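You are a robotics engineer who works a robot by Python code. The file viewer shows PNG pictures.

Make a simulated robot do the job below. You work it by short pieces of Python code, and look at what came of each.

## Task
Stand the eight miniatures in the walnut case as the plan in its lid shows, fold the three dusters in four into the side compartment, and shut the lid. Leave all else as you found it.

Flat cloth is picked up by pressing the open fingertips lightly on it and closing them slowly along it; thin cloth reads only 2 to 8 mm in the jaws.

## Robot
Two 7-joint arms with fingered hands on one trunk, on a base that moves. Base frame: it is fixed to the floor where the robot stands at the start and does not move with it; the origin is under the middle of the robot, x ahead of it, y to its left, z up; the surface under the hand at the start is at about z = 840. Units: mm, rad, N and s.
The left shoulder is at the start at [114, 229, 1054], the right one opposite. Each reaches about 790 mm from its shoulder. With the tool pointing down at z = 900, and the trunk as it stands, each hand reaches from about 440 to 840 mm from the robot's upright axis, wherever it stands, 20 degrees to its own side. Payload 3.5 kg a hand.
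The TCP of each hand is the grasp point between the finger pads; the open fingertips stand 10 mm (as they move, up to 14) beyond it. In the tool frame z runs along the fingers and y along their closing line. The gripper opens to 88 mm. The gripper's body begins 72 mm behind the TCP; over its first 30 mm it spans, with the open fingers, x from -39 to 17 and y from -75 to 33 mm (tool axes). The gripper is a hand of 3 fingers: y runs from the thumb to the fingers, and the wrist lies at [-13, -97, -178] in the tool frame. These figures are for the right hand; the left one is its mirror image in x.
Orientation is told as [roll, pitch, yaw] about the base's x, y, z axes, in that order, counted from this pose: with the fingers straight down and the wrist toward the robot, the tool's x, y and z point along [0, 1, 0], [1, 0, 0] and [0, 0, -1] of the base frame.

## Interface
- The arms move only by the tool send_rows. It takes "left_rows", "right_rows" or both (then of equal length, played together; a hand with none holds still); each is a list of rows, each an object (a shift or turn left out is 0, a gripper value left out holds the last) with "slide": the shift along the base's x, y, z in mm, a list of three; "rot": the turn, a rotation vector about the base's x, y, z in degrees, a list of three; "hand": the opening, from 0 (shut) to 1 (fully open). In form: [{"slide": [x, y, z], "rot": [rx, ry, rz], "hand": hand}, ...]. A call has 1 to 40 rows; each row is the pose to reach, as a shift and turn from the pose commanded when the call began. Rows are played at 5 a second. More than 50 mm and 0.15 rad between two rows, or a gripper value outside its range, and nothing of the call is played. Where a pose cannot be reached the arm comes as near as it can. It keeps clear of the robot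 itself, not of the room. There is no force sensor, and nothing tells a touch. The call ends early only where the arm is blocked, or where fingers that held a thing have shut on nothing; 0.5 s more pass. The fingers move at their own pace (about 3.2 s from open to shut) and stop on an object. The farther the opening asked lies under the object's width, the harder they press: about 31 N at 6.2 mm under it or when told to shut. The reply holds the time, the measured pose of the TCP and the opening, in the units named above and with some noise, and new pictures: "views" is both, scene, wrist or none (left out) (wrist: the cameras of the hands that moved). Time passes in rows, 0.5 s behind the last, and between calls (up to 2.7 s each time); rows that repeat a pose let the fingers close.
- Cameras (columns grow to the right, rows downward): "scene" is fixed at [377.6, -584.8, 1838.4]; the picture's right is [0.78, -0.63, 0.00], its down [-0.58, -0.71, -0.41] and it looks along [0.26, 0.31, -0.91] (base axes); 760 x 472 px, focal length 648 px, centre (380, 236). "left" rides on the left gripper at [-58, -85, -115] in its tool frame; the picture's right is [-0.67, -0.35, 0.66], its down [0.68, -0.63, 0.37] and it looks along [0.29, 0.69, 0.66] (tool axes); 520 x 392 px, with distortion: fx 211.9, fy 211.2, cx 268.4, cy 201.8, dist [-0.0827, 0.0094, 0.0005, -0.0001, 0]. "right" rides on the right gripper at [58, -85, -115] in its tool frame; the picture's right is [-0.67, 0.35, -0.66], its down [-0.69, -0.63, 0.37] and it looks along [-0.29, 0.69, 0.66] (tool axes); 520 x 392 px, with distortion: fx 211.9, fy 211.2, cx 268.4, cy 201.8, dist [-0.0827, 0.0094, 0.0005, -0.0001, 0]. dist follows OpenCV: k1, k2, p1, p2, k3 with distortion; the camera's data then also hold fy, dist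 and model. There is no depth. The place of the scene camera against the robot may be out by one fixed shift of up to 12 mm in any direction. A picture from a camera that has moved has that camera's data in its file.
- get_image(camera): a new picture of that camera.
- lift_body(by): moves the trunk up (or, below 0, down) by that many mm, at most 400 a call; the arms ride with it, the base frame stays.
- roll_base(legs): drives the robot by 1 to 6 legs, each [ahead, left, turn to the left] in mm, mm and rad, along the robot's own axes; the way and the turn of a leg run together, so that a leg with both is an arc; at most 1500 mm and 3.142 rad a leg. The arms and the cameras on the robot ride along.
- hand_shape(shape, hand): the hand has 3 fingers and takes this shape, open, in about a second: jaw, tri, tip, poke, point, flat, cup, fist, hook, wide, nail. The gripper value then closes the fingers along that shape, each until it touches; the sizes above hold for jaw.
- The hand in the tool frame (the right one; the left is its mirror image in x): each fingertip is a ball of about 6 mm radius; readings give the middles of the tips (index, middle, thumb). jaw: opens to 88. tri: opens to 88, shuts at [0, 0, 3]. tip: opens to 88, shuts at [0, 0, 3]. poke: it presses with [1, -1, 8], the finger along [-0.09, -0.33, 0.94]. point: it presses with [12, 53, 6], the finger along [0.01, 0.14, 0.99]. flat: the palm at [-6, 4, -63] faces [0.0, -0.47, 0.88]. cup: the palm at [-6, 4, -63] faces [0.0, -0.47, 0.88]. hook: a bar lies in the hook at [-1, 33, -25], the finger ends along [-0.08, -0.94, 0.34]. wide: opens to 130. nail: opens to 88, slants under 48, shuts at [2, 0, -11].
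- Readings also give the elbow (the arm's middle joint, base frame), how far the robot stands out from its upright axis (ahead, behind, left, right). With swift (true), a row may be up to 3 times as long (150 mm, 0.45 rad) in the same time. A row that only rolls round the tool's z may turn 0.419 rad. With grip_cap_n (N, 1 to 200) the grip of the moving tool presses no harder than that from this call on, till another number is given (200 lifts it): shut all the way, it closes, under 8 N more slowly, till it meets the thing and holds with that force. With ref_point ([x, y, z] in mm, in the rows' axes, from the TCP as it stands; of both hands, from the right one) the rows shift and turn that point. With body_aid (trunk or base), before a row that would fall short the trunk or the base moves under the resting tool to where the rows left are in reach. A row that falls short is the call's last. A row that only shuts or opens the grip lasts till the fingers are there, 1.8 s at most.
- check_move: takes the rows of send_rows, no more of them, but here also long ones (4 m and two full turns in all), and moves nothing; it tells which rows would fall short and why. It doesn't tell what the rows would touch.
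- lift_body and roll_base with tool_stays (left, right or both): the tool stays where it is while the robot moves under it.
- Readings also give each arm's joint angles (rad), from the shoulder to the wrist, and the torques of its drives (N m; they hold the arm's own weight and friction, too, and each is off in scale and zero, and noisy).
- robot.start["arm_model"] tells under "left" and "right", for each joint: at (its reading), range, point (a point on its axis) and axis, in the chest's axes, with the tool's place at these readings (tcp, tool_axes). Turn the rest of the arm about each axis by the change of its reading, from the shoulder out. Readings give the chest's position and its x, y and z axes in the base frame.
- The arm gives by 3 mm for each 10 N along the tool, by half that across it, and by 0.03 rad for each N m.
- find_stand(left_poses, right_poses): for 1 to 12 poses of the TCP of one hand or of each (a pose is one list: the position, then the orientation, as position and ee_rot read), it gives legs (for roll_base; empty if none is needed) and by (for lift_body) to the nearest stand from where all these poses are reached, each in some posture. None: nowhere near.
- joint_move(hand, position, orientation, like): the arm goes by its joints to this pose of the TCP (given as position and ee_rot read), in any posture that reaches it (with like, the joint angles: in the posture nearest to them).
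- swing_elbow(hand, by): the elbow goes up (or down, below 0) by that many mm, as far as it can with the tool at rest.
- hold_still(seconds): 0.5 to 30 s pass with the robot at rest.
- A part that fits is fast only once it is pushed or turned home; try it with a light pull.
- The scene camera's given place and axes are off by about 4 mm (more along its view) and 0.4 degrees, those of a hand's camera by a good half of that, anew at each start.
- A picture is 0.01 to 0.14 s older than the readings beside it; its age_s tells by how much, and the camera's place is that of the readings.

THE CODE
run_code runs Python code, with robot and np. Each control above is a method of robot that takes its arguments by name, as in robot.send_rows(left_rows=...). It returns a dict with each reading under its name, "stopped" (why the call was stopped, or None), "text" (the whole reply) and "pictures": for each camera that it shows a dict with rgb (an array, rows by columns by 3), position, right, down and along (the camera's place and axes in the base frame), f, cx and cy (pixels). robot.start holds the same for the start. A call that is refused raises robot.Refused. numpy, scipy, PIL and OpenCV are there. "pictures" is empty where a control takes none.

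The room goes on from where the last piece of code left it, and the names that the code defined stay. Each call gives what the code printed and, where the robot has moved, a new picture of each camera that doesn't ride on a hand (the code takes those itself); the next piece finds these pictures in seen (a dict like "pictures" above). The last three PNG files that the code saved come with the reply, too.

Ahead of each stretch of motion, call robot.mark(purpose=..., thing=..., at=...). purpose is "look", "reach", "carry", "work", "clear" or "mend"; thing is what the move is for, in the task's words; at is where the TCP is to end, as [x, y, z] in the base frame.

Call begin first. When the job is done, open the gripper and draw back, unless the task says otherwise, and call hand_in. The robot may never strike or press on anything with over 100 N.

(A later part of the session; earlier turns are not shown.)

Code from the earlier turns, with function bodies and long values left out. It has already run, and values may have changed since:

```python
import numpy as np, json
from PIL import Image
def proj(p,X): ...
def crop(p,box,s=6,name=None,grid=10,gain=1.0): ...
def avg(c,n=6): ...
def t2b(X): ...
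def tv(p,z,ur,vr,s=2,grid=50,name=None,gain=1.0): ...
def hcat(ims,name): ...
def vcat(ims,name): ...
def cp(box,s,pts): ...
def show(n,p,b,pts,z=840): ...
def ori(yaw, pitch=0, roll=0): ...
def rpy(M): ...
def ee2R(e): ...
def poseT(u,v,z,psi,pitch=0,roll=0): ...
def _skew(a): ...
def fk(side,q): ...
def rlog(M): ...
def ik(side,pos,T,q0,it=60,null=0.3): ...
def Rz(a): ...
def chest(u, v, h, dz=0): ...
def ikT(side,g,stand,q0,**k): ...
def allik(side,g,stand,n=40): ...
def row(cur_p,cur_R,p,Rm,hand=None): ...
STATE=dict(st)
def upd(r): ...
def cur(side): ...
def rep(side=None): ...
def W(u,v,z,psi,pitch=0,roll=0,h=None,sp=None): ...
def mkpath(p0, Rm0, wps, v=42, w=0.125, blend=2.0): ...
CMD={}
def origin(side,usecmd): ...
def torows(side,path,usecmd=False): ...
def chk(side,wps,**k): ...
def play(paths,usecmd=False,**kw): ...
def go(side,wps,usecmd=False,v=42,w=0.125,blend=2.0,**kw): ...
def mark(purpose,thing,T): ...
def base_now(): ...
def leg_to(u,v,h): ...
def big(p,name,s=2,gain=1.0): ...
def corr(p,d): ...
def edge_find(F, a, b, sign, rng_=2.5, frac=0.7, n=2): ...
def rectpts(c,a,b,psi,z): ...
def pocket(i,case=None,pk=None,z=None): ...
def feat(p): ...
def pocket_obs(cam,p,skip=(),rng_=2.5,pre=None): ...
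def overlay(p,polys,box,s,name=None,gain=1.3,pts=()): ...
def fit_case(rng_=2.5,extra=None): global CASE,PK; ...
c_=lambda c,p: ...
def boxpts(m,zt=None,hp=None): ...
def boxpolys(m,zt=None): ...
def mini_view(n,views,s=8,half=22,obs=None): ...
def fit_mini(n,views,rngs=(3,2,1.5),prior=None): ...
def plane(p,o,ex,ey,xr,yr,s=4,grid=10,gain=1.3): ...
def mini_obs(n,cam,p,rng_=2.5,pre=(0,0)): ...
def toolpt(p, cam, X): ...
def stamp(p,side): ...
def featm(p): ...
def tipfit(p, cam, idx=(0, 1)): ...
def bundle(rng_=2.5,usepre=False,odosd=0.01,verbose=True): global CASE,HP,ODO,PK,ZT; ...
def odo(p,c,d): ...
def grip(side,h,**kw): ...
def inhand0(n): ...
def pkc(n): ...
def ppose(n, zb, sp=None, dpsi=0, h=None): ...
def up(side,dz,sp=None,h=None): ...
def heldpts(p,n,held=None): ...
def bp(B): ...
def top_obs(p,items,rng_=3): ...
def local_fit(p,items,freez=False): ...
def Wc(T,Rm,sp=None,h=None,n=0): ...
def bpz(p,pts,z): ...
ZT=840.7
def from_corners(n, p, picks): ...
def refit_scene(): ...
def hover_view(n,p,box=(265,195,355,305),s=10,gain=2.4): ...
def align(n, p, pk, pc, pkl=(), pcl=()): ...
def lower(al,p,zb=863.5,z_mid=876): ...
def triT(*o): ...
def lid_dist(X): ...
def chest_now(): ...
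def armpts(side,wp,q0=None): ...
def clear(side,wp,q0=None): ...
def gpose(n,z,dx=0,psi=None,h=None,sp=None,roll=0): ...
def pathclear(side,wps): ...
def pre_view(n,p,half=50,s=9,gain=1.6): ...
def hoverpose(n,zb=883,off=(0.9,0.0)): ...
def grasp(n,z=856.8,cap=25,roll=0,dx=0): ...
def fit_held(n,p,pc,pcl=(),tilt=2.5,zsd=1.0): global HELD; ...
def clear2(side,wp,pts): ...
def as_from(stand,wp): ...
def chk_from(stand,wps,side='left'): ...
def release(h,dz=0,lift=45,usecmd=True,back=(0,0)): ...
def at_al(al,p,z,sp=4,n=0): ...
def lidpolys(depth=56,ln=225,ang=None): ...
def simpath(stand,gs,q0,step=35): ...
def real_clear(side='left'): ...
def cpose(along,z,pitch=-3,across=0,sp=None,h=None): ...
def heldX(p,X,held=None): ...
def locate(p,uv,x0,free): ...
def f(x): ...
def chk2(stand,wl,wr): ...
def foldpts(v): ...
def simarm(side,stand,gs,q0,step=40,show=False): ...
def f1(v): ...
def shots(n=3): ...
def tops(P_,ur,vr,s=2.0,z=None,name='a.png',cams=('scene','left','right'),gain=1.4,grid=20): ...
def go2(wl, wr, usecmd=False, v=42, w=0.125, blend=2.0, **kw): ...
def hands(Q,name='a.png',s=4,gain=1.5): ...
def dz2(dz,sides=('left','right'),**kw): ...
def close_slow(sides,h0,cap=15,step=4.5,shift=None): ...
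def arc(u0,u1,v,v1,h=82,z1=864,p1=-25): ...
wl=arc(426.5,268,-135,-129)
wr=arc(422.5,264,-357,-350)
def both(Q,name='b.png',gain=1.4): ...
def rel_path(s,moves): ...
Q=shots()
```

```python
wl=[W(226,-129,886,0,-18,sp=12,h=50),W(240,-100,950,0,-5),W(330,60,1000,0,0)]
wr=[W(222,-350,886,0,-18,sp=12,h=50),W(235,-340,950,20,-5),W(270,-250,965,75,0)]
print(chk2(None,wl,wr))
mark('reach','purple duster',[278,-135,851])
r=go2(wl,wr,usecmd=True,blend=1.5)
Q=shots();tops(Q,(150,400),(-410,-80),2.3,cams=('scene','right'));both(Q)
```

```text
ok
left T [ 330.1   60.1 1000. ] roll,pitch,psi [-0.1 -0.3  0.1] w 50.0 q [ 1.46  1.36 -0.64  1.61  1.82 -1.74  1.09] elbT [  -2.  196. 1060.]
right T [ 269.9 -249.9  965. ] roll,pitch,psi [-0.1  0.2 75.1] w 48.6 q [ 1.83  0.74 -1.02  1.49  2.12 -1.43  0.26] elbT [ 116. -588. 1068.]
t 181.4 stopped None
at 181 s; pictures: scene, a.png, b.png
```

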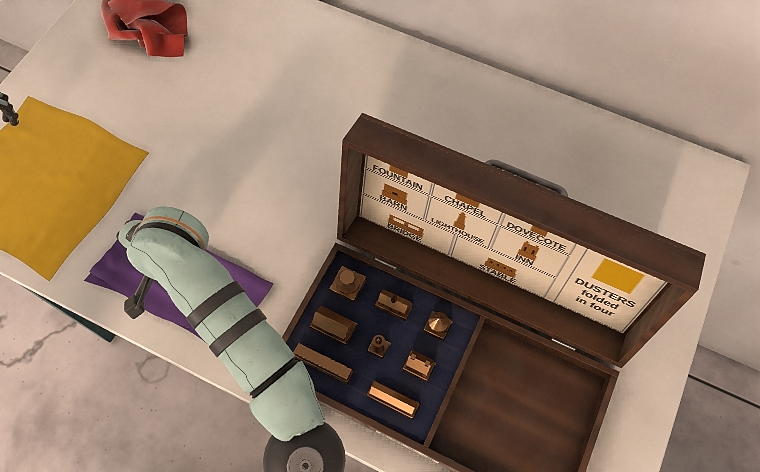

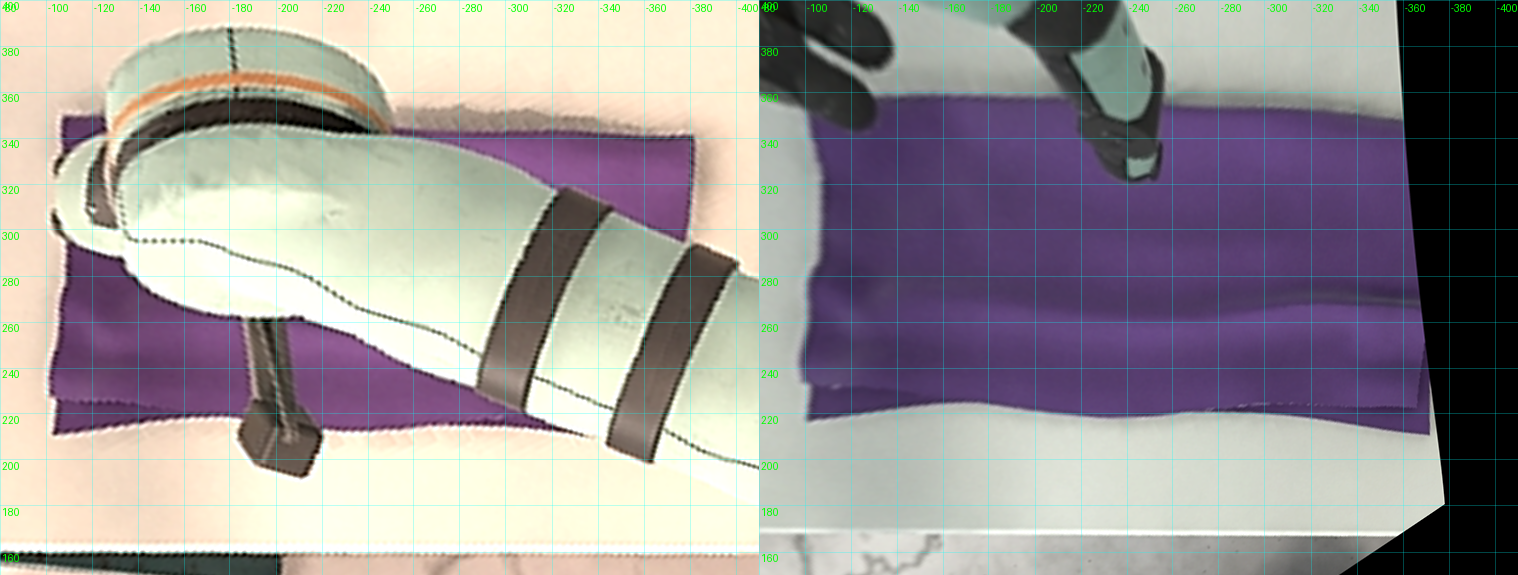

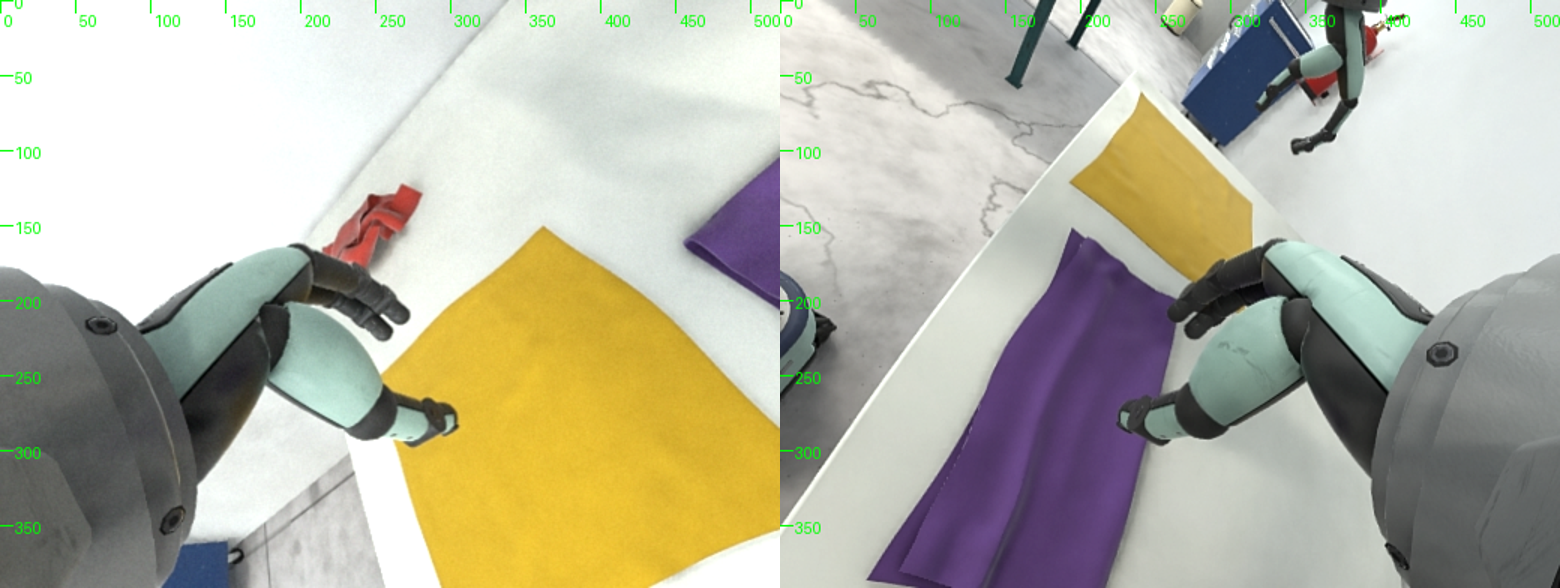

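```python
wp=[W(281,-145,900,90,h=38),W(281,-139,862,90,sp=25),W(281,-139,848.8,90,sp=6)]
print(chk('right',wp)[:50])
r=go('right',wp,usecmd=True,blend=1.5)
Qa=shots()
mark('work','purple duster',[281,-139,850])
close_slow(('right',),38)
Q=shots();hcat([crop(Qa['right'],(100,110,350,340),3,None,20,1.6),crop(Q['right'],(100,110,350,340),3,None,20,1.6)],'a.png');tops(Q,(150,400),(-410,-80),2.0,name='b.png',cams=('scene','left'))
```

```text
every row is in reach
right fingertips at the last
right T [ 280.7 -138.7  851.3] roll,pitch,psi [-0.3  0.1 90.2] w 38.2 q [ 1.73  0.29 -1.02  1.02  2.03 -1.36 -0.2 ] elbT [ 121. -468. 1001.]
t 183.4 stopped None
left T [ 329.8   60.1 1000.1] roll,pitch,psi [-0.1 -0.3  0.1] w 50.0 q [ 1.46  1.36 -0.64  1.61  1.82 -1.74  1.09] elbT [  -2.  196. 1060.]
right T [ 280.7 -138.9  850.6] roll,pitch,psi [-0.2  0.2 90.2] w 11.7 q [ 1.73  0.29 -1.02  1.01  2.03 -1.36 -0.2 ] elbT [ 121. -468. 1000.]
t 185.3 stopped None
right [[4.8, 9.4, 2.0], [-9.3, 9.8, 2.4], [1.3, -4.1, -0.3]]
at 186 s; pictures: scene, a.png, b.png
```

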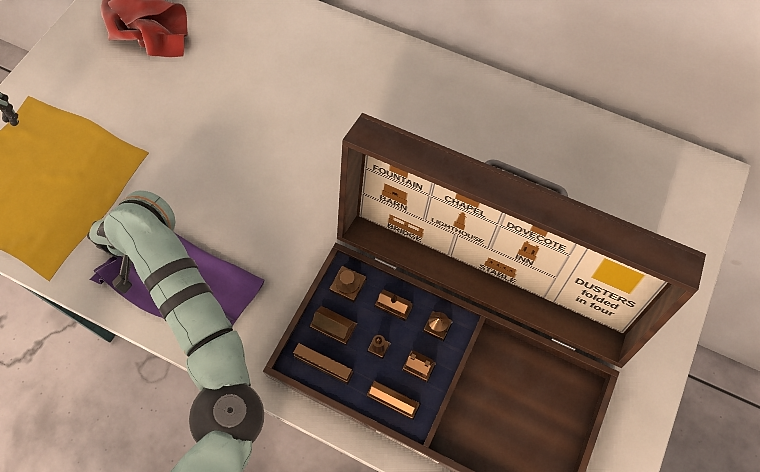

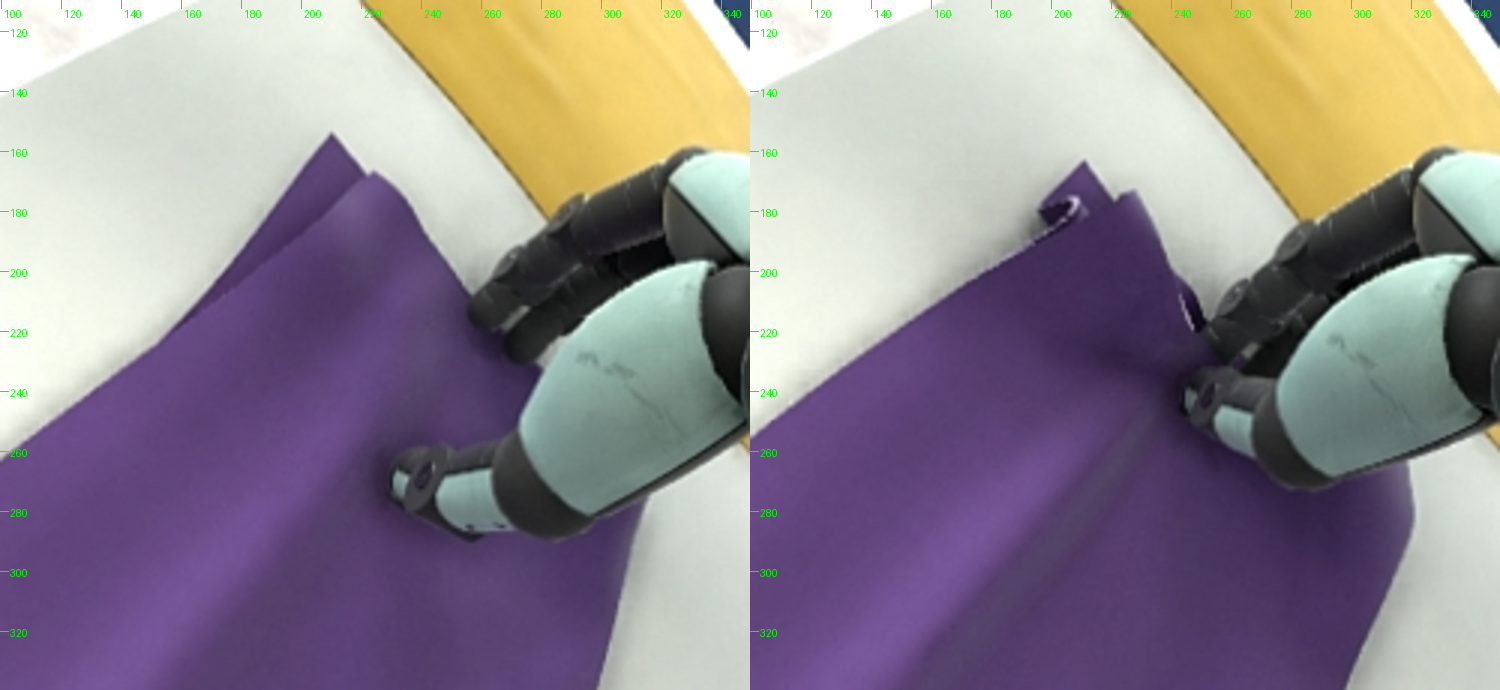

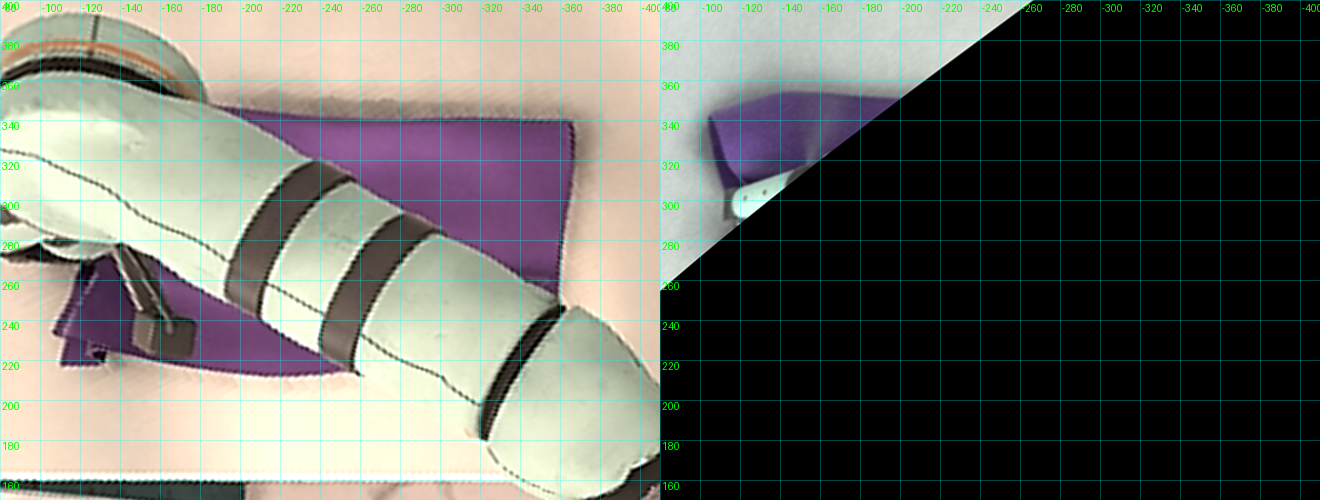

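```python
def arcv(u,v0,v1,u1=None,h=88,z1=868,p1=-25):
    vm=(v0+v1)/2;R_=(v0-v1)/2;u1=u if u1 is None else u1
    return [W(u,v0-3,868,90,-2,sp=12),W(u,vm+0.6*R_,851+0.75*h,90,-8,sp=25),W((u+u1)/2,vm,851+h,90,-14,sp=25),W(u1,vm-0.6*R_,851+0.72*h,90,-20,sp=25),W(u1,v1,z1,90,p1,sp=20)]
A2=arcv(281,-139,-325,278)
print(chk('right',A2)[:50])
r=go('right',A2[:3],usecmd=True,blend=1.5);print(STATE['right_fingertips'])
Q=shots();both(Q);crop(Q['scene'],(60,180,300,400),4,'a.png',20,1.4)
```

```text
every row is in reach
right fingertips at the last
right T [ 279.2 -232.8  939.3] roll,pitch,psi [ -0.2 -13.9  90.2] w 6.1 q [ 1.62  0.66 -0.84  1.39  2.21 -1.35 -0.22] elbT [ 117. -585. 1004.]
t 187.9 stopped None
[[6.6, 9.4, 3.3], [-8.7, 7.4, 1.7], [2.1, -3.9, 0.4]]
at 188 s; pictures: scene, b.png, a.png
```

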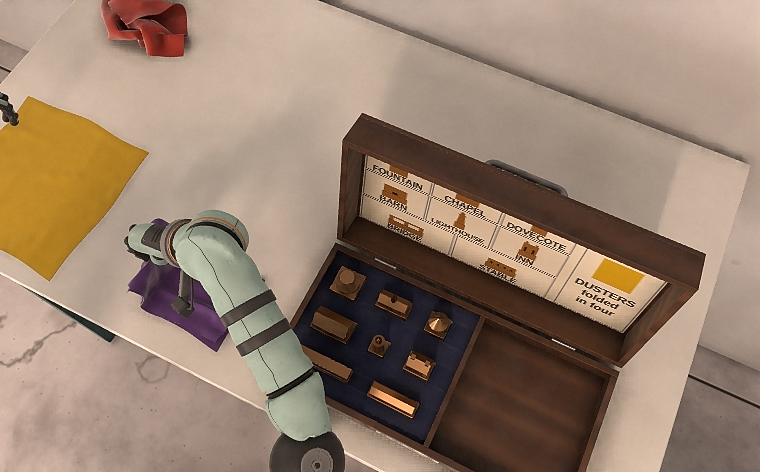

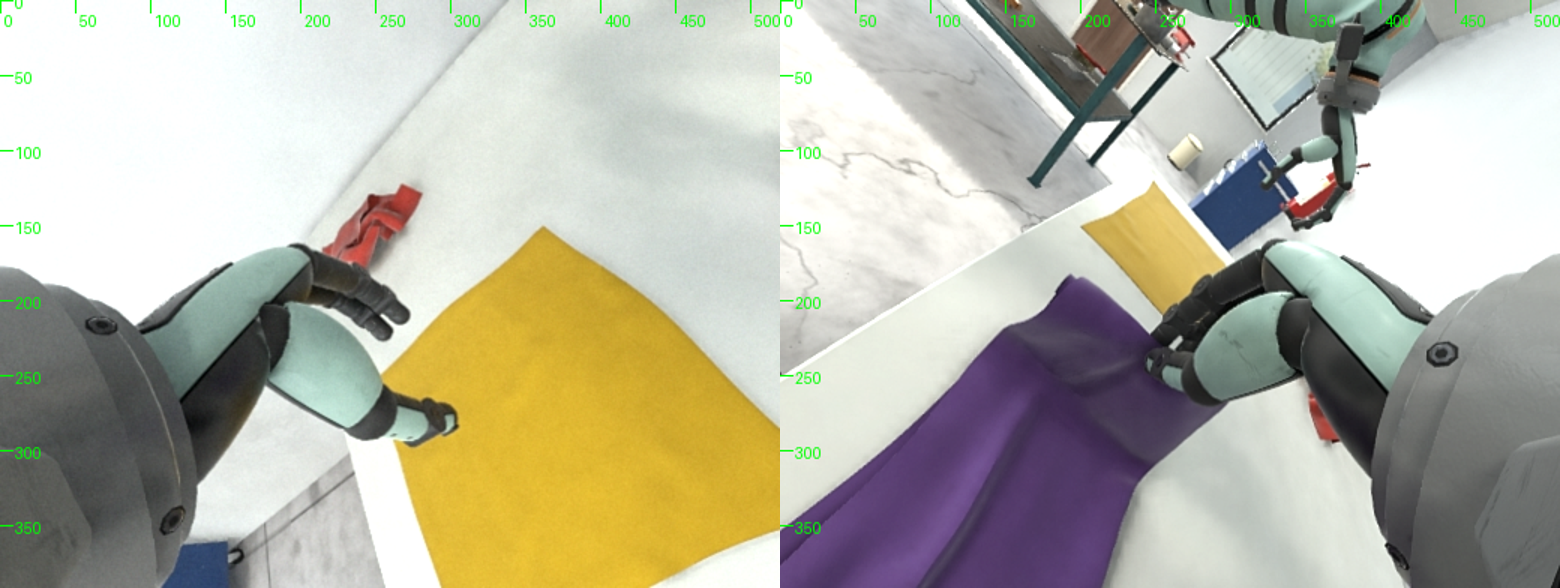

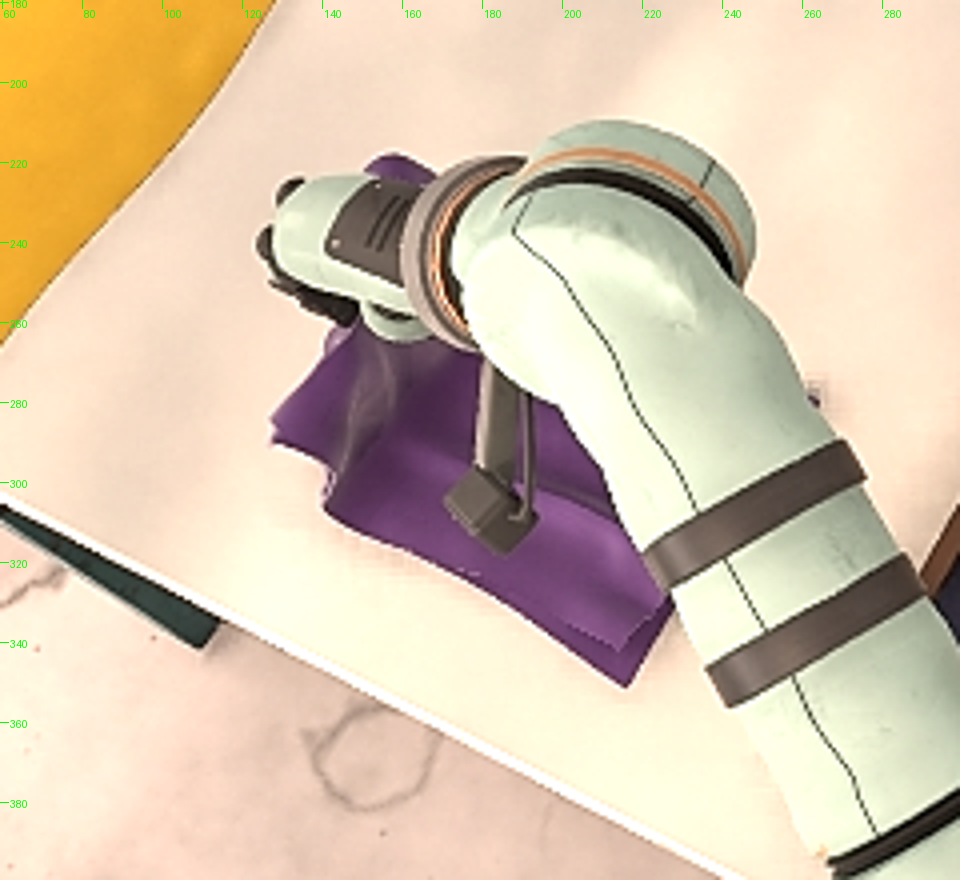

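```python
r=go('right',A2[3:],usecmd=True,blend=1.5);print(STATE['right_fingertips'])
Q=shots();hcat([crop(Q['right'],(80,100,380,392),3,None,20,1.6),tv(c_('scene',Q['scene']),ZT+4,(160,400),(-410,-170),3,20,None,1.4)],'a.png')
```

```text
right T [ 277.8 -324.8  868.4] roll,pitch,psi [ -0.2 -24.9  90. ] w 4.1 q [ 1.24  0.82 -0.66  1.52  2.32 -1.27 -0.55] elbT [  67. -663.  928.]
t 190.8 stopped None
[[6.6, 9.4, 3.3], [-9.3, 7.0, 3.1], [1.6, -2.5, 0.8]]
at 191 s; pictures: scene, a.png
```

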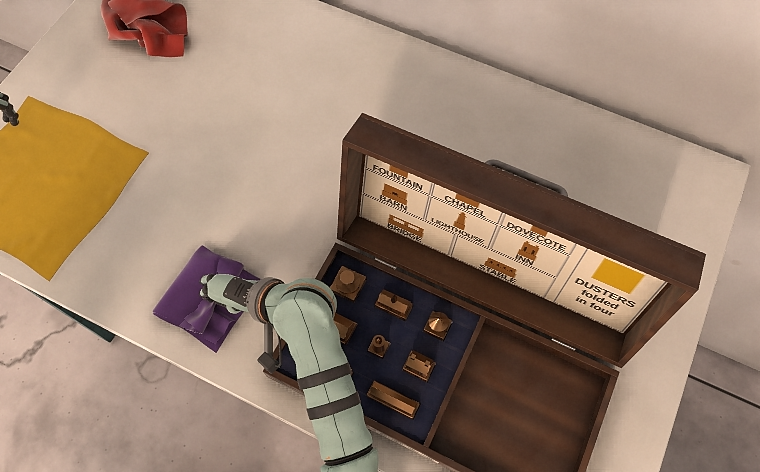

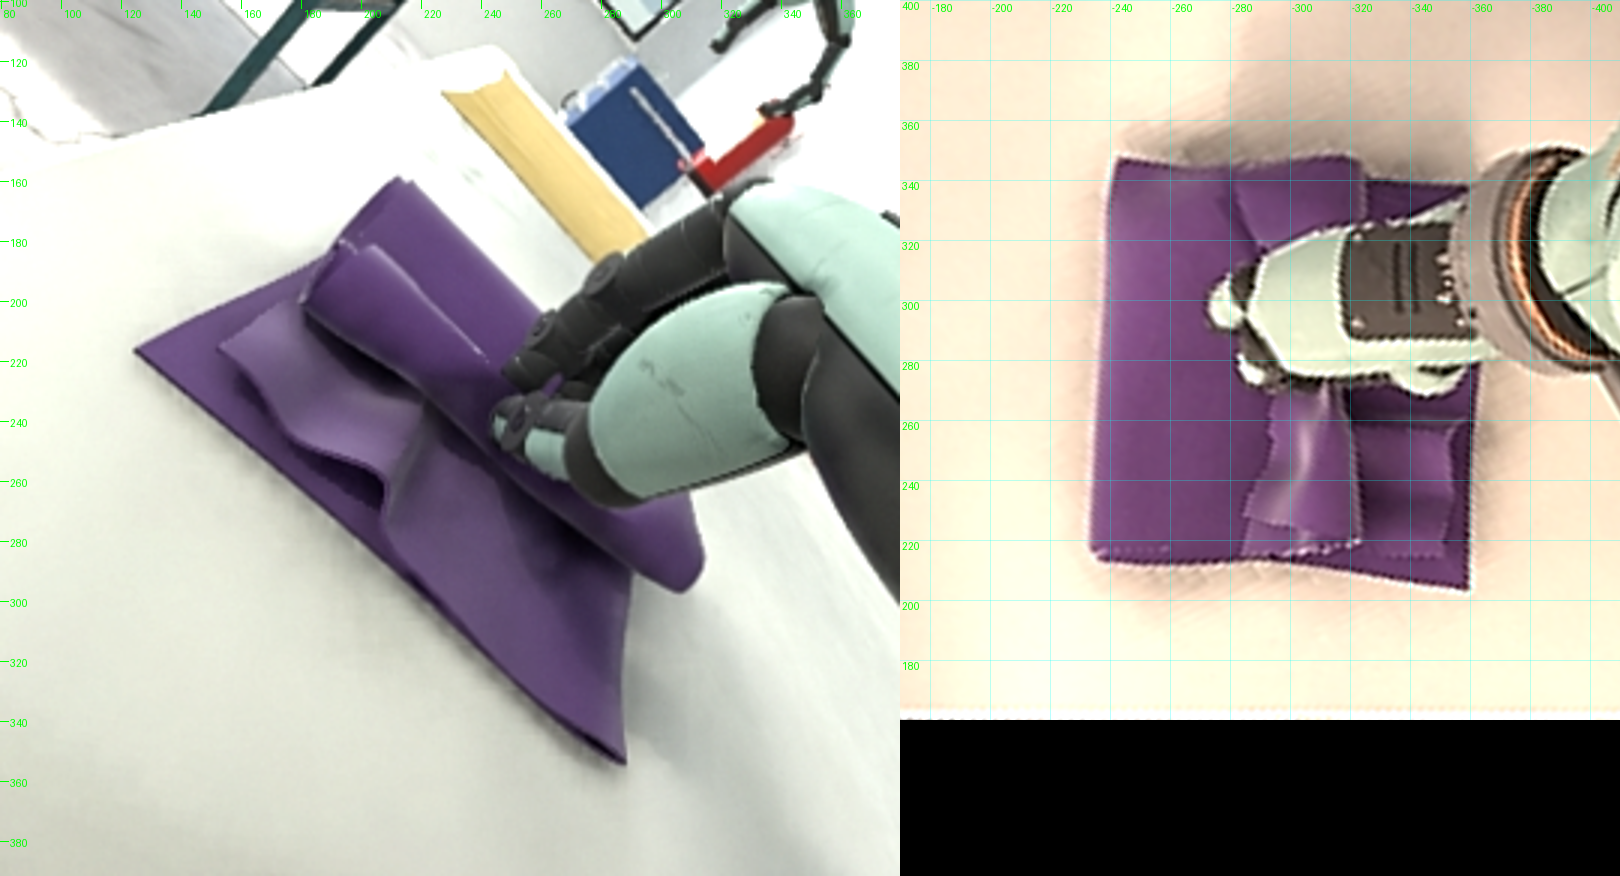

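```python
mark('clear','purple duster',[278,-365,900])
r=play({'right':rel_path('right',[((0,-18,5),6,34),((0,-40,20),3,42)])},True);rep('right');real_clear('right')
Q=shots();hcat([crop(Q['right'],(80,100,380,392),3,None,20,1.6),tv(c_('scene',Q['scene']),ZT+4,(160,400),(-410,-170),3,20,None,1.4)],'a.png')
```

```text
right T [ 277.7 -364.5  888.4] roll,pitch,psi [ -0.3 -24.9  90. ] w 40.3 q [ 1.23  0.91 -0.61  1.53  2.42 -1.35 -0.55] elbT [  56. -686.  940.]
t 193.0 stopped None
{'cam': 101, 'palm': 74, 'knuck': 81, 'tip': 184, 'thumb': 52, 'wrist': 108, 'j6': 124, 'f0.25': 106, 'f0.50': 88, 'f0.75': 70, 'f1.00': 338} j6 [ 286. -525. 1013.]
at 193 s; pictures: scene, a.png
```

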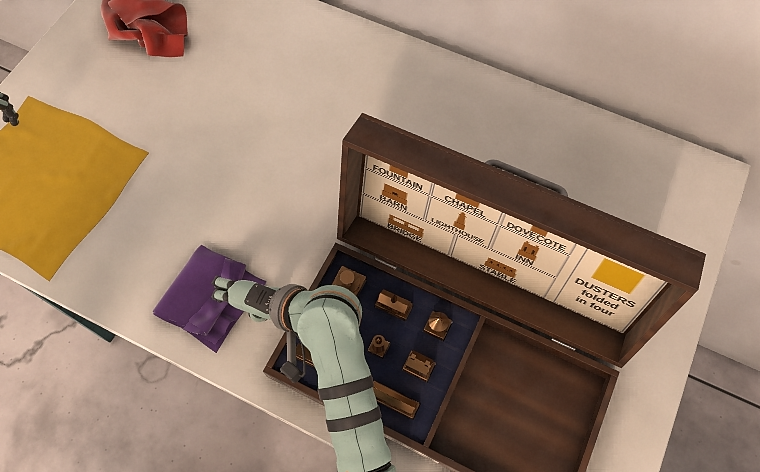

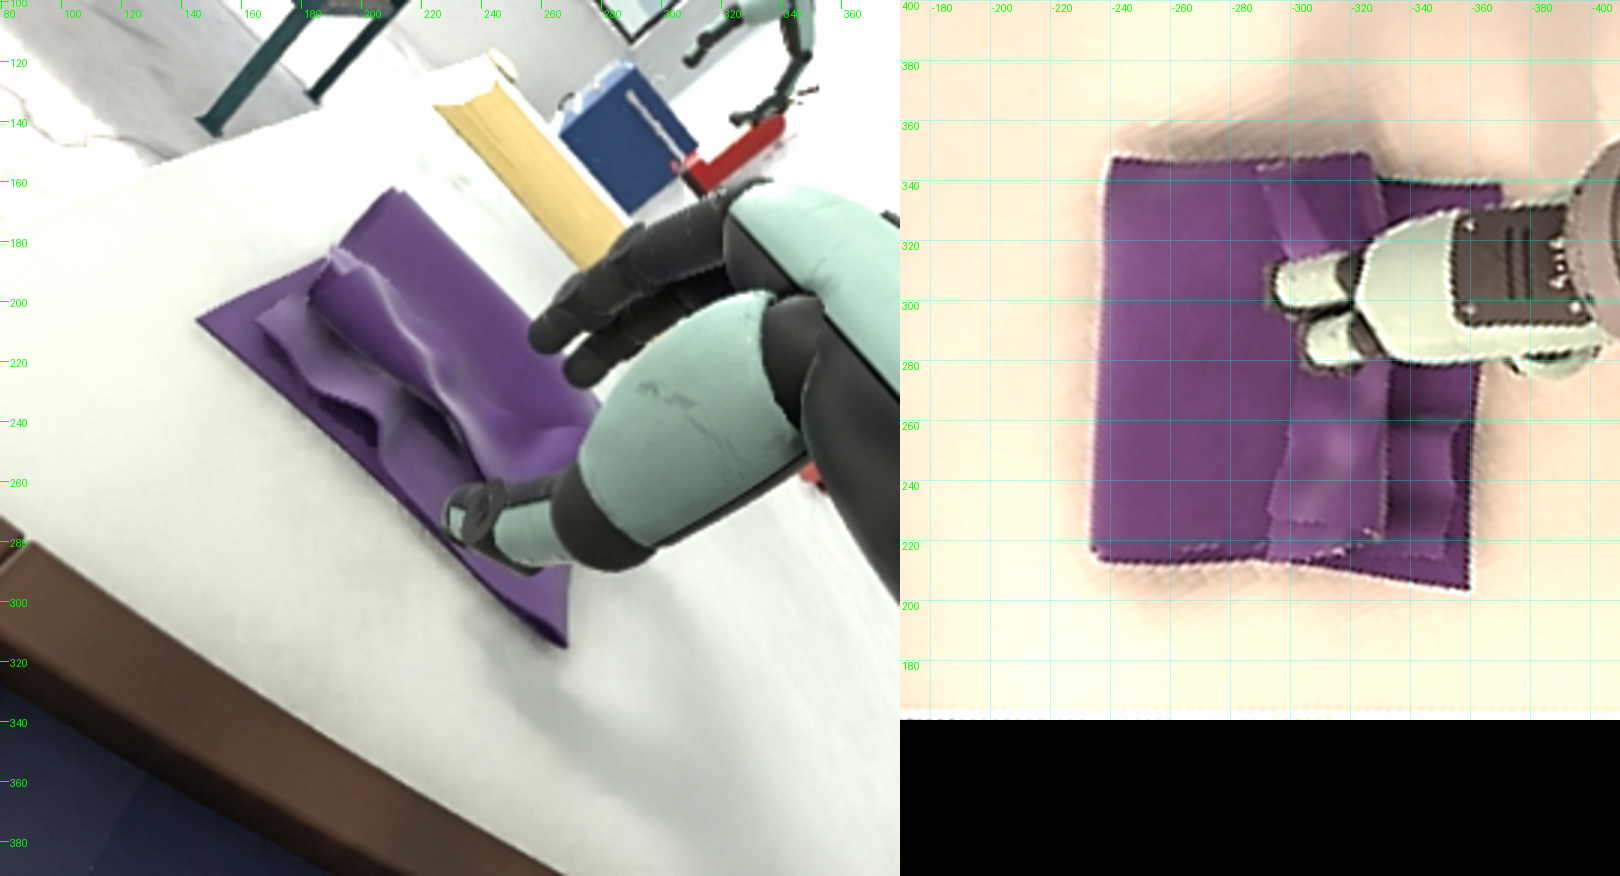

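```python
def sray(Q,u,v,z=ZT+4): return ('scene',Q['scene'],proj(c_('scene',Q['scene']),t2b([u,v,z])))
print('hem corner (top)',triT(sray(Q,227,-293),('right',Q['right'],(196,183))))
print('hem corner (lower)',triT(sray(Q,215,-292),('right',Q['right'],(190,182))))
print('hinge near',triT(sray(Q,221,-331),('right',Q['right'],(182,199))))
print('bottom corner',triT(sray(Q,203,-360),('right',Q['right'],(145,206.5))))
print('crease near',triT(sray(Q,215,-233),('right',Q['right'],(210,162))))
crop(Q['right'],(135,150,295,290),7,'a.png',10,1.8)
```

```text
hem corner (top) (array([ 224.4, -296.7,  853.4]), [0.9, 1.5])
hem corner (lower) (array([ 216.4, -292.4,  846.4]), [1.1, 1.7])
hinge near (array([ 222.2, -333.4,  852.3]), [1.5, 2.7])
bottom corner (array([ 206.3, -357.8,  841.2]), [2.0, 4.4])
crease near (array([ 215.2, -237.8,  855.5]), [0.9, 1.2])
at 193 s; pictures: a.png
```

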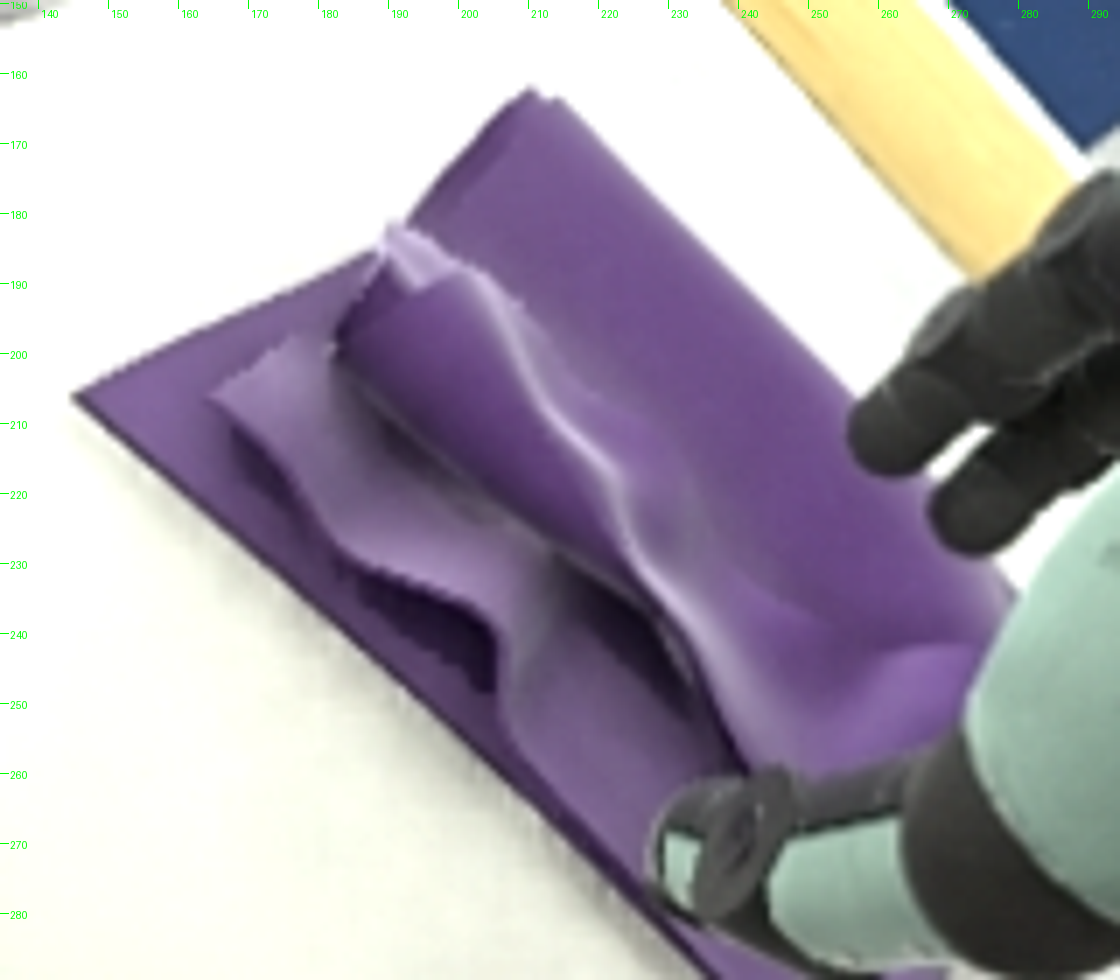

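```python
Q=shots()
rep()
```

```text
left T [ 330.1   59.5 1000.2] roll,pitch,psi [ 0.  -0.3  0.1] w 50.0 q [ 1.46  1.36 -0.64  1.61  1.82 -1.74  1.09] elbT [  -2.  196. 1060.]
right T [ 277.7 -364.5  888.4] roll,pitch,psi [ -0.3 -24.9  90. ] w 40.3 q [ 1.23  0.91 -0.61  1.53  2.42 -1.35 -0.55] elbT [  56. -686.  940.]
t 193.0 stopped None
at 193 s; pictures: none, as the robot has not moved
```

```python
big(Q['scene'],'a.png',2,1.2)
both(Q,'b.png')
tops(Q,(170,400),(-420,-180),2.5,z=850,name='c.png')
```

```text
at 193 s; pictures: a.png, b.png, c.png
```

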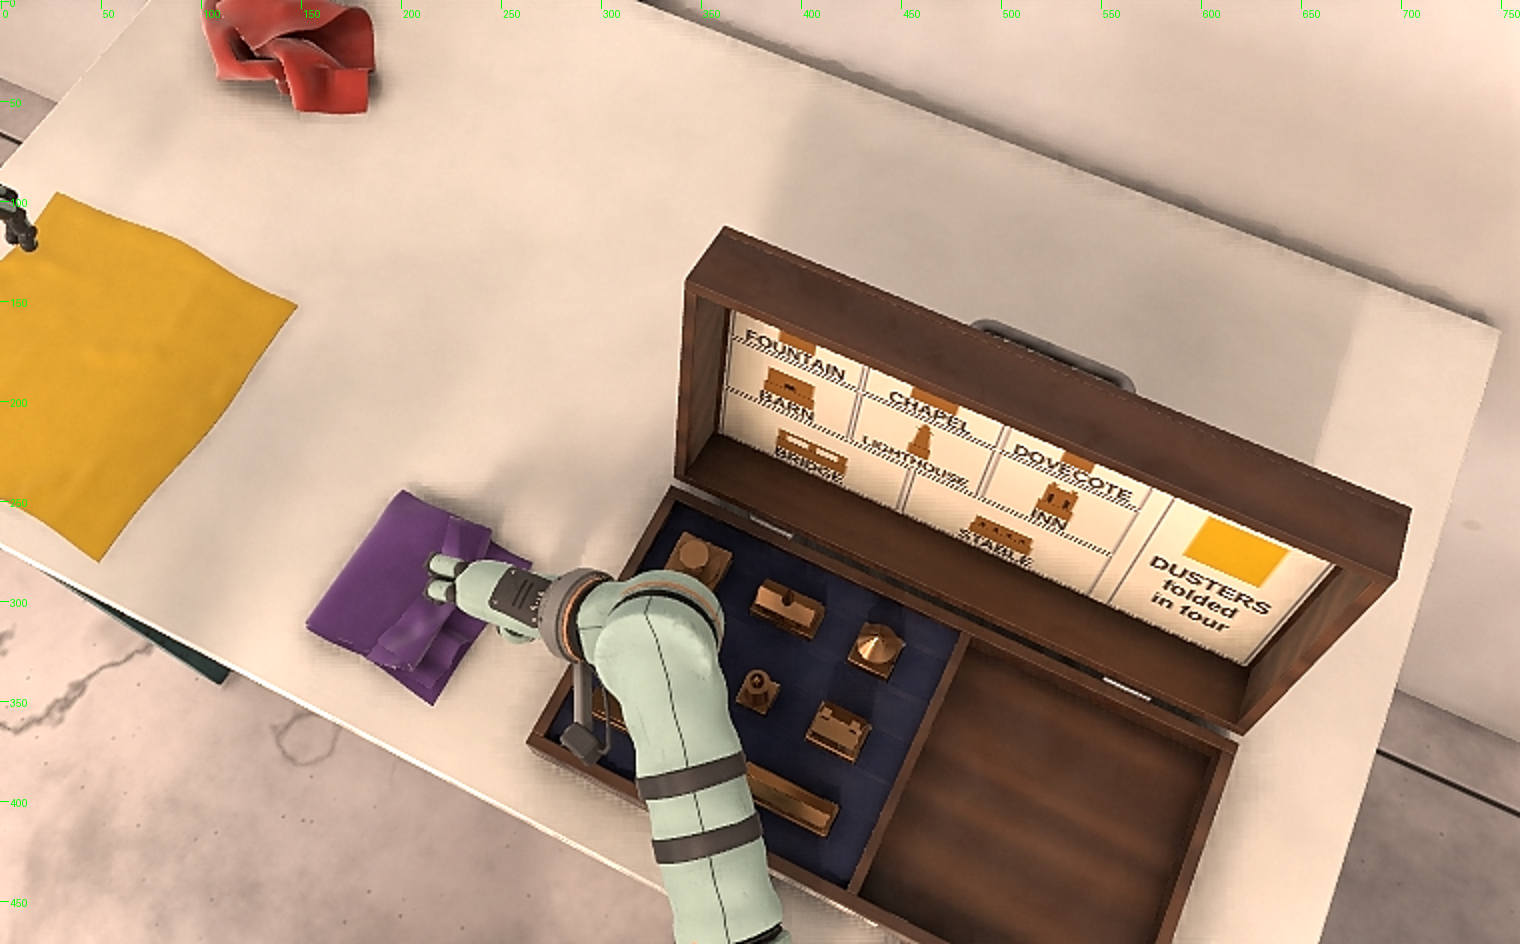

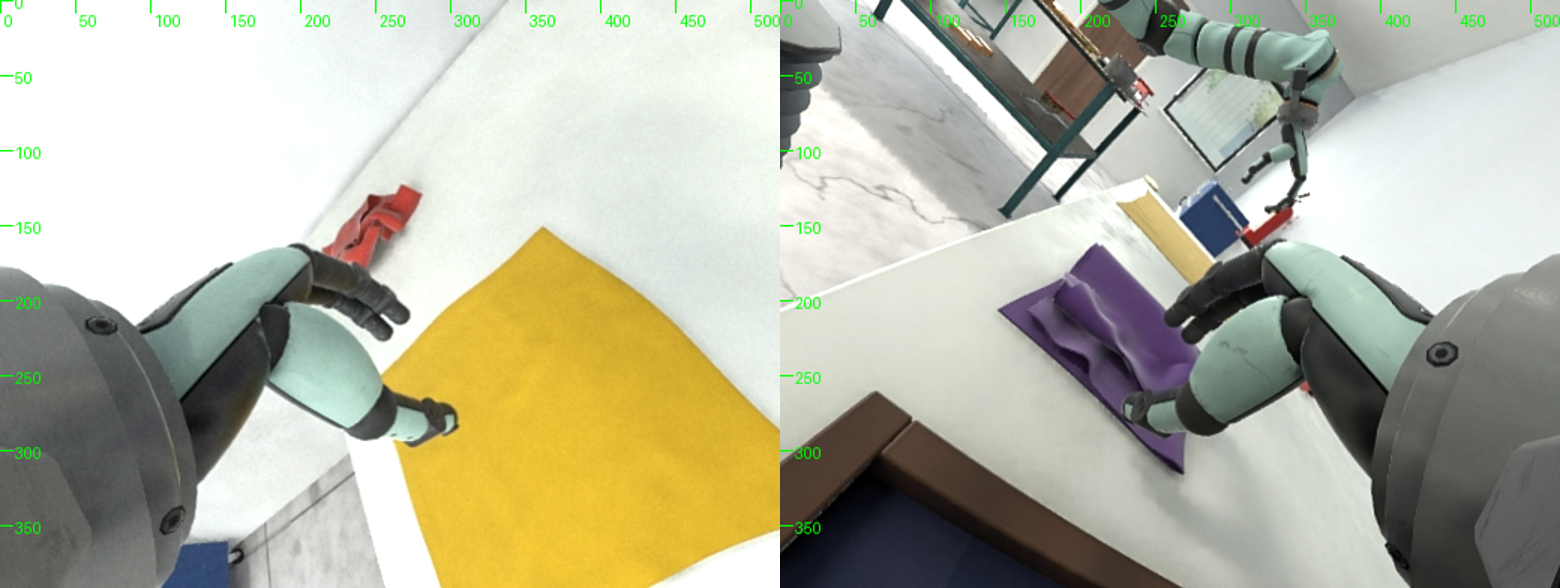

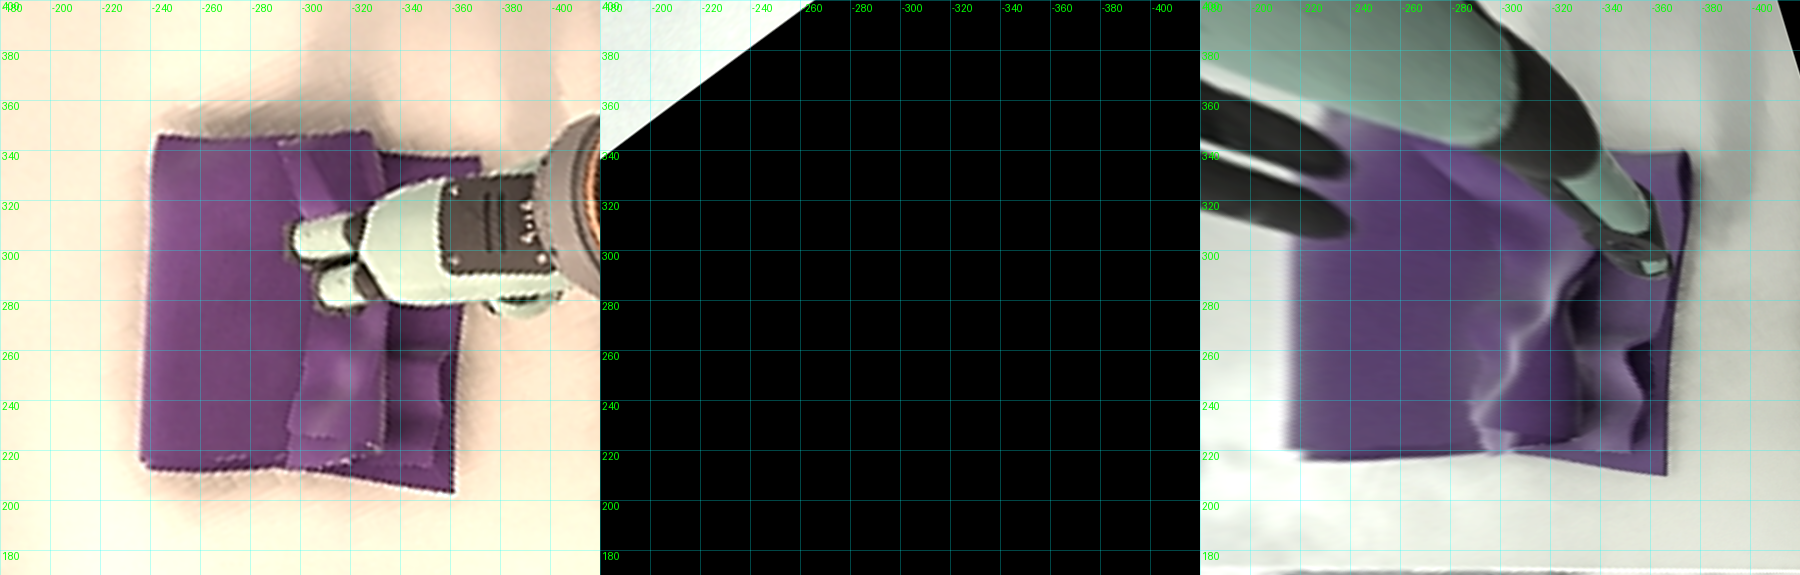

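```python
R_=avg('right',5); S_=avg('scene',5)
crop(R_,(130,140,310,330),7,'a.png',10,1.5)
crop(S_,(140,230,290,365),9,'b.png',10,1.5)
print(STATE['right_fingertips'])
```

```text
[[4.6, 26.9, 2.7], [-8.8, 26.8, 3.1], [0.0, -27.1, 2.9]]
at 193 s; pictures: a.png, b.png
```

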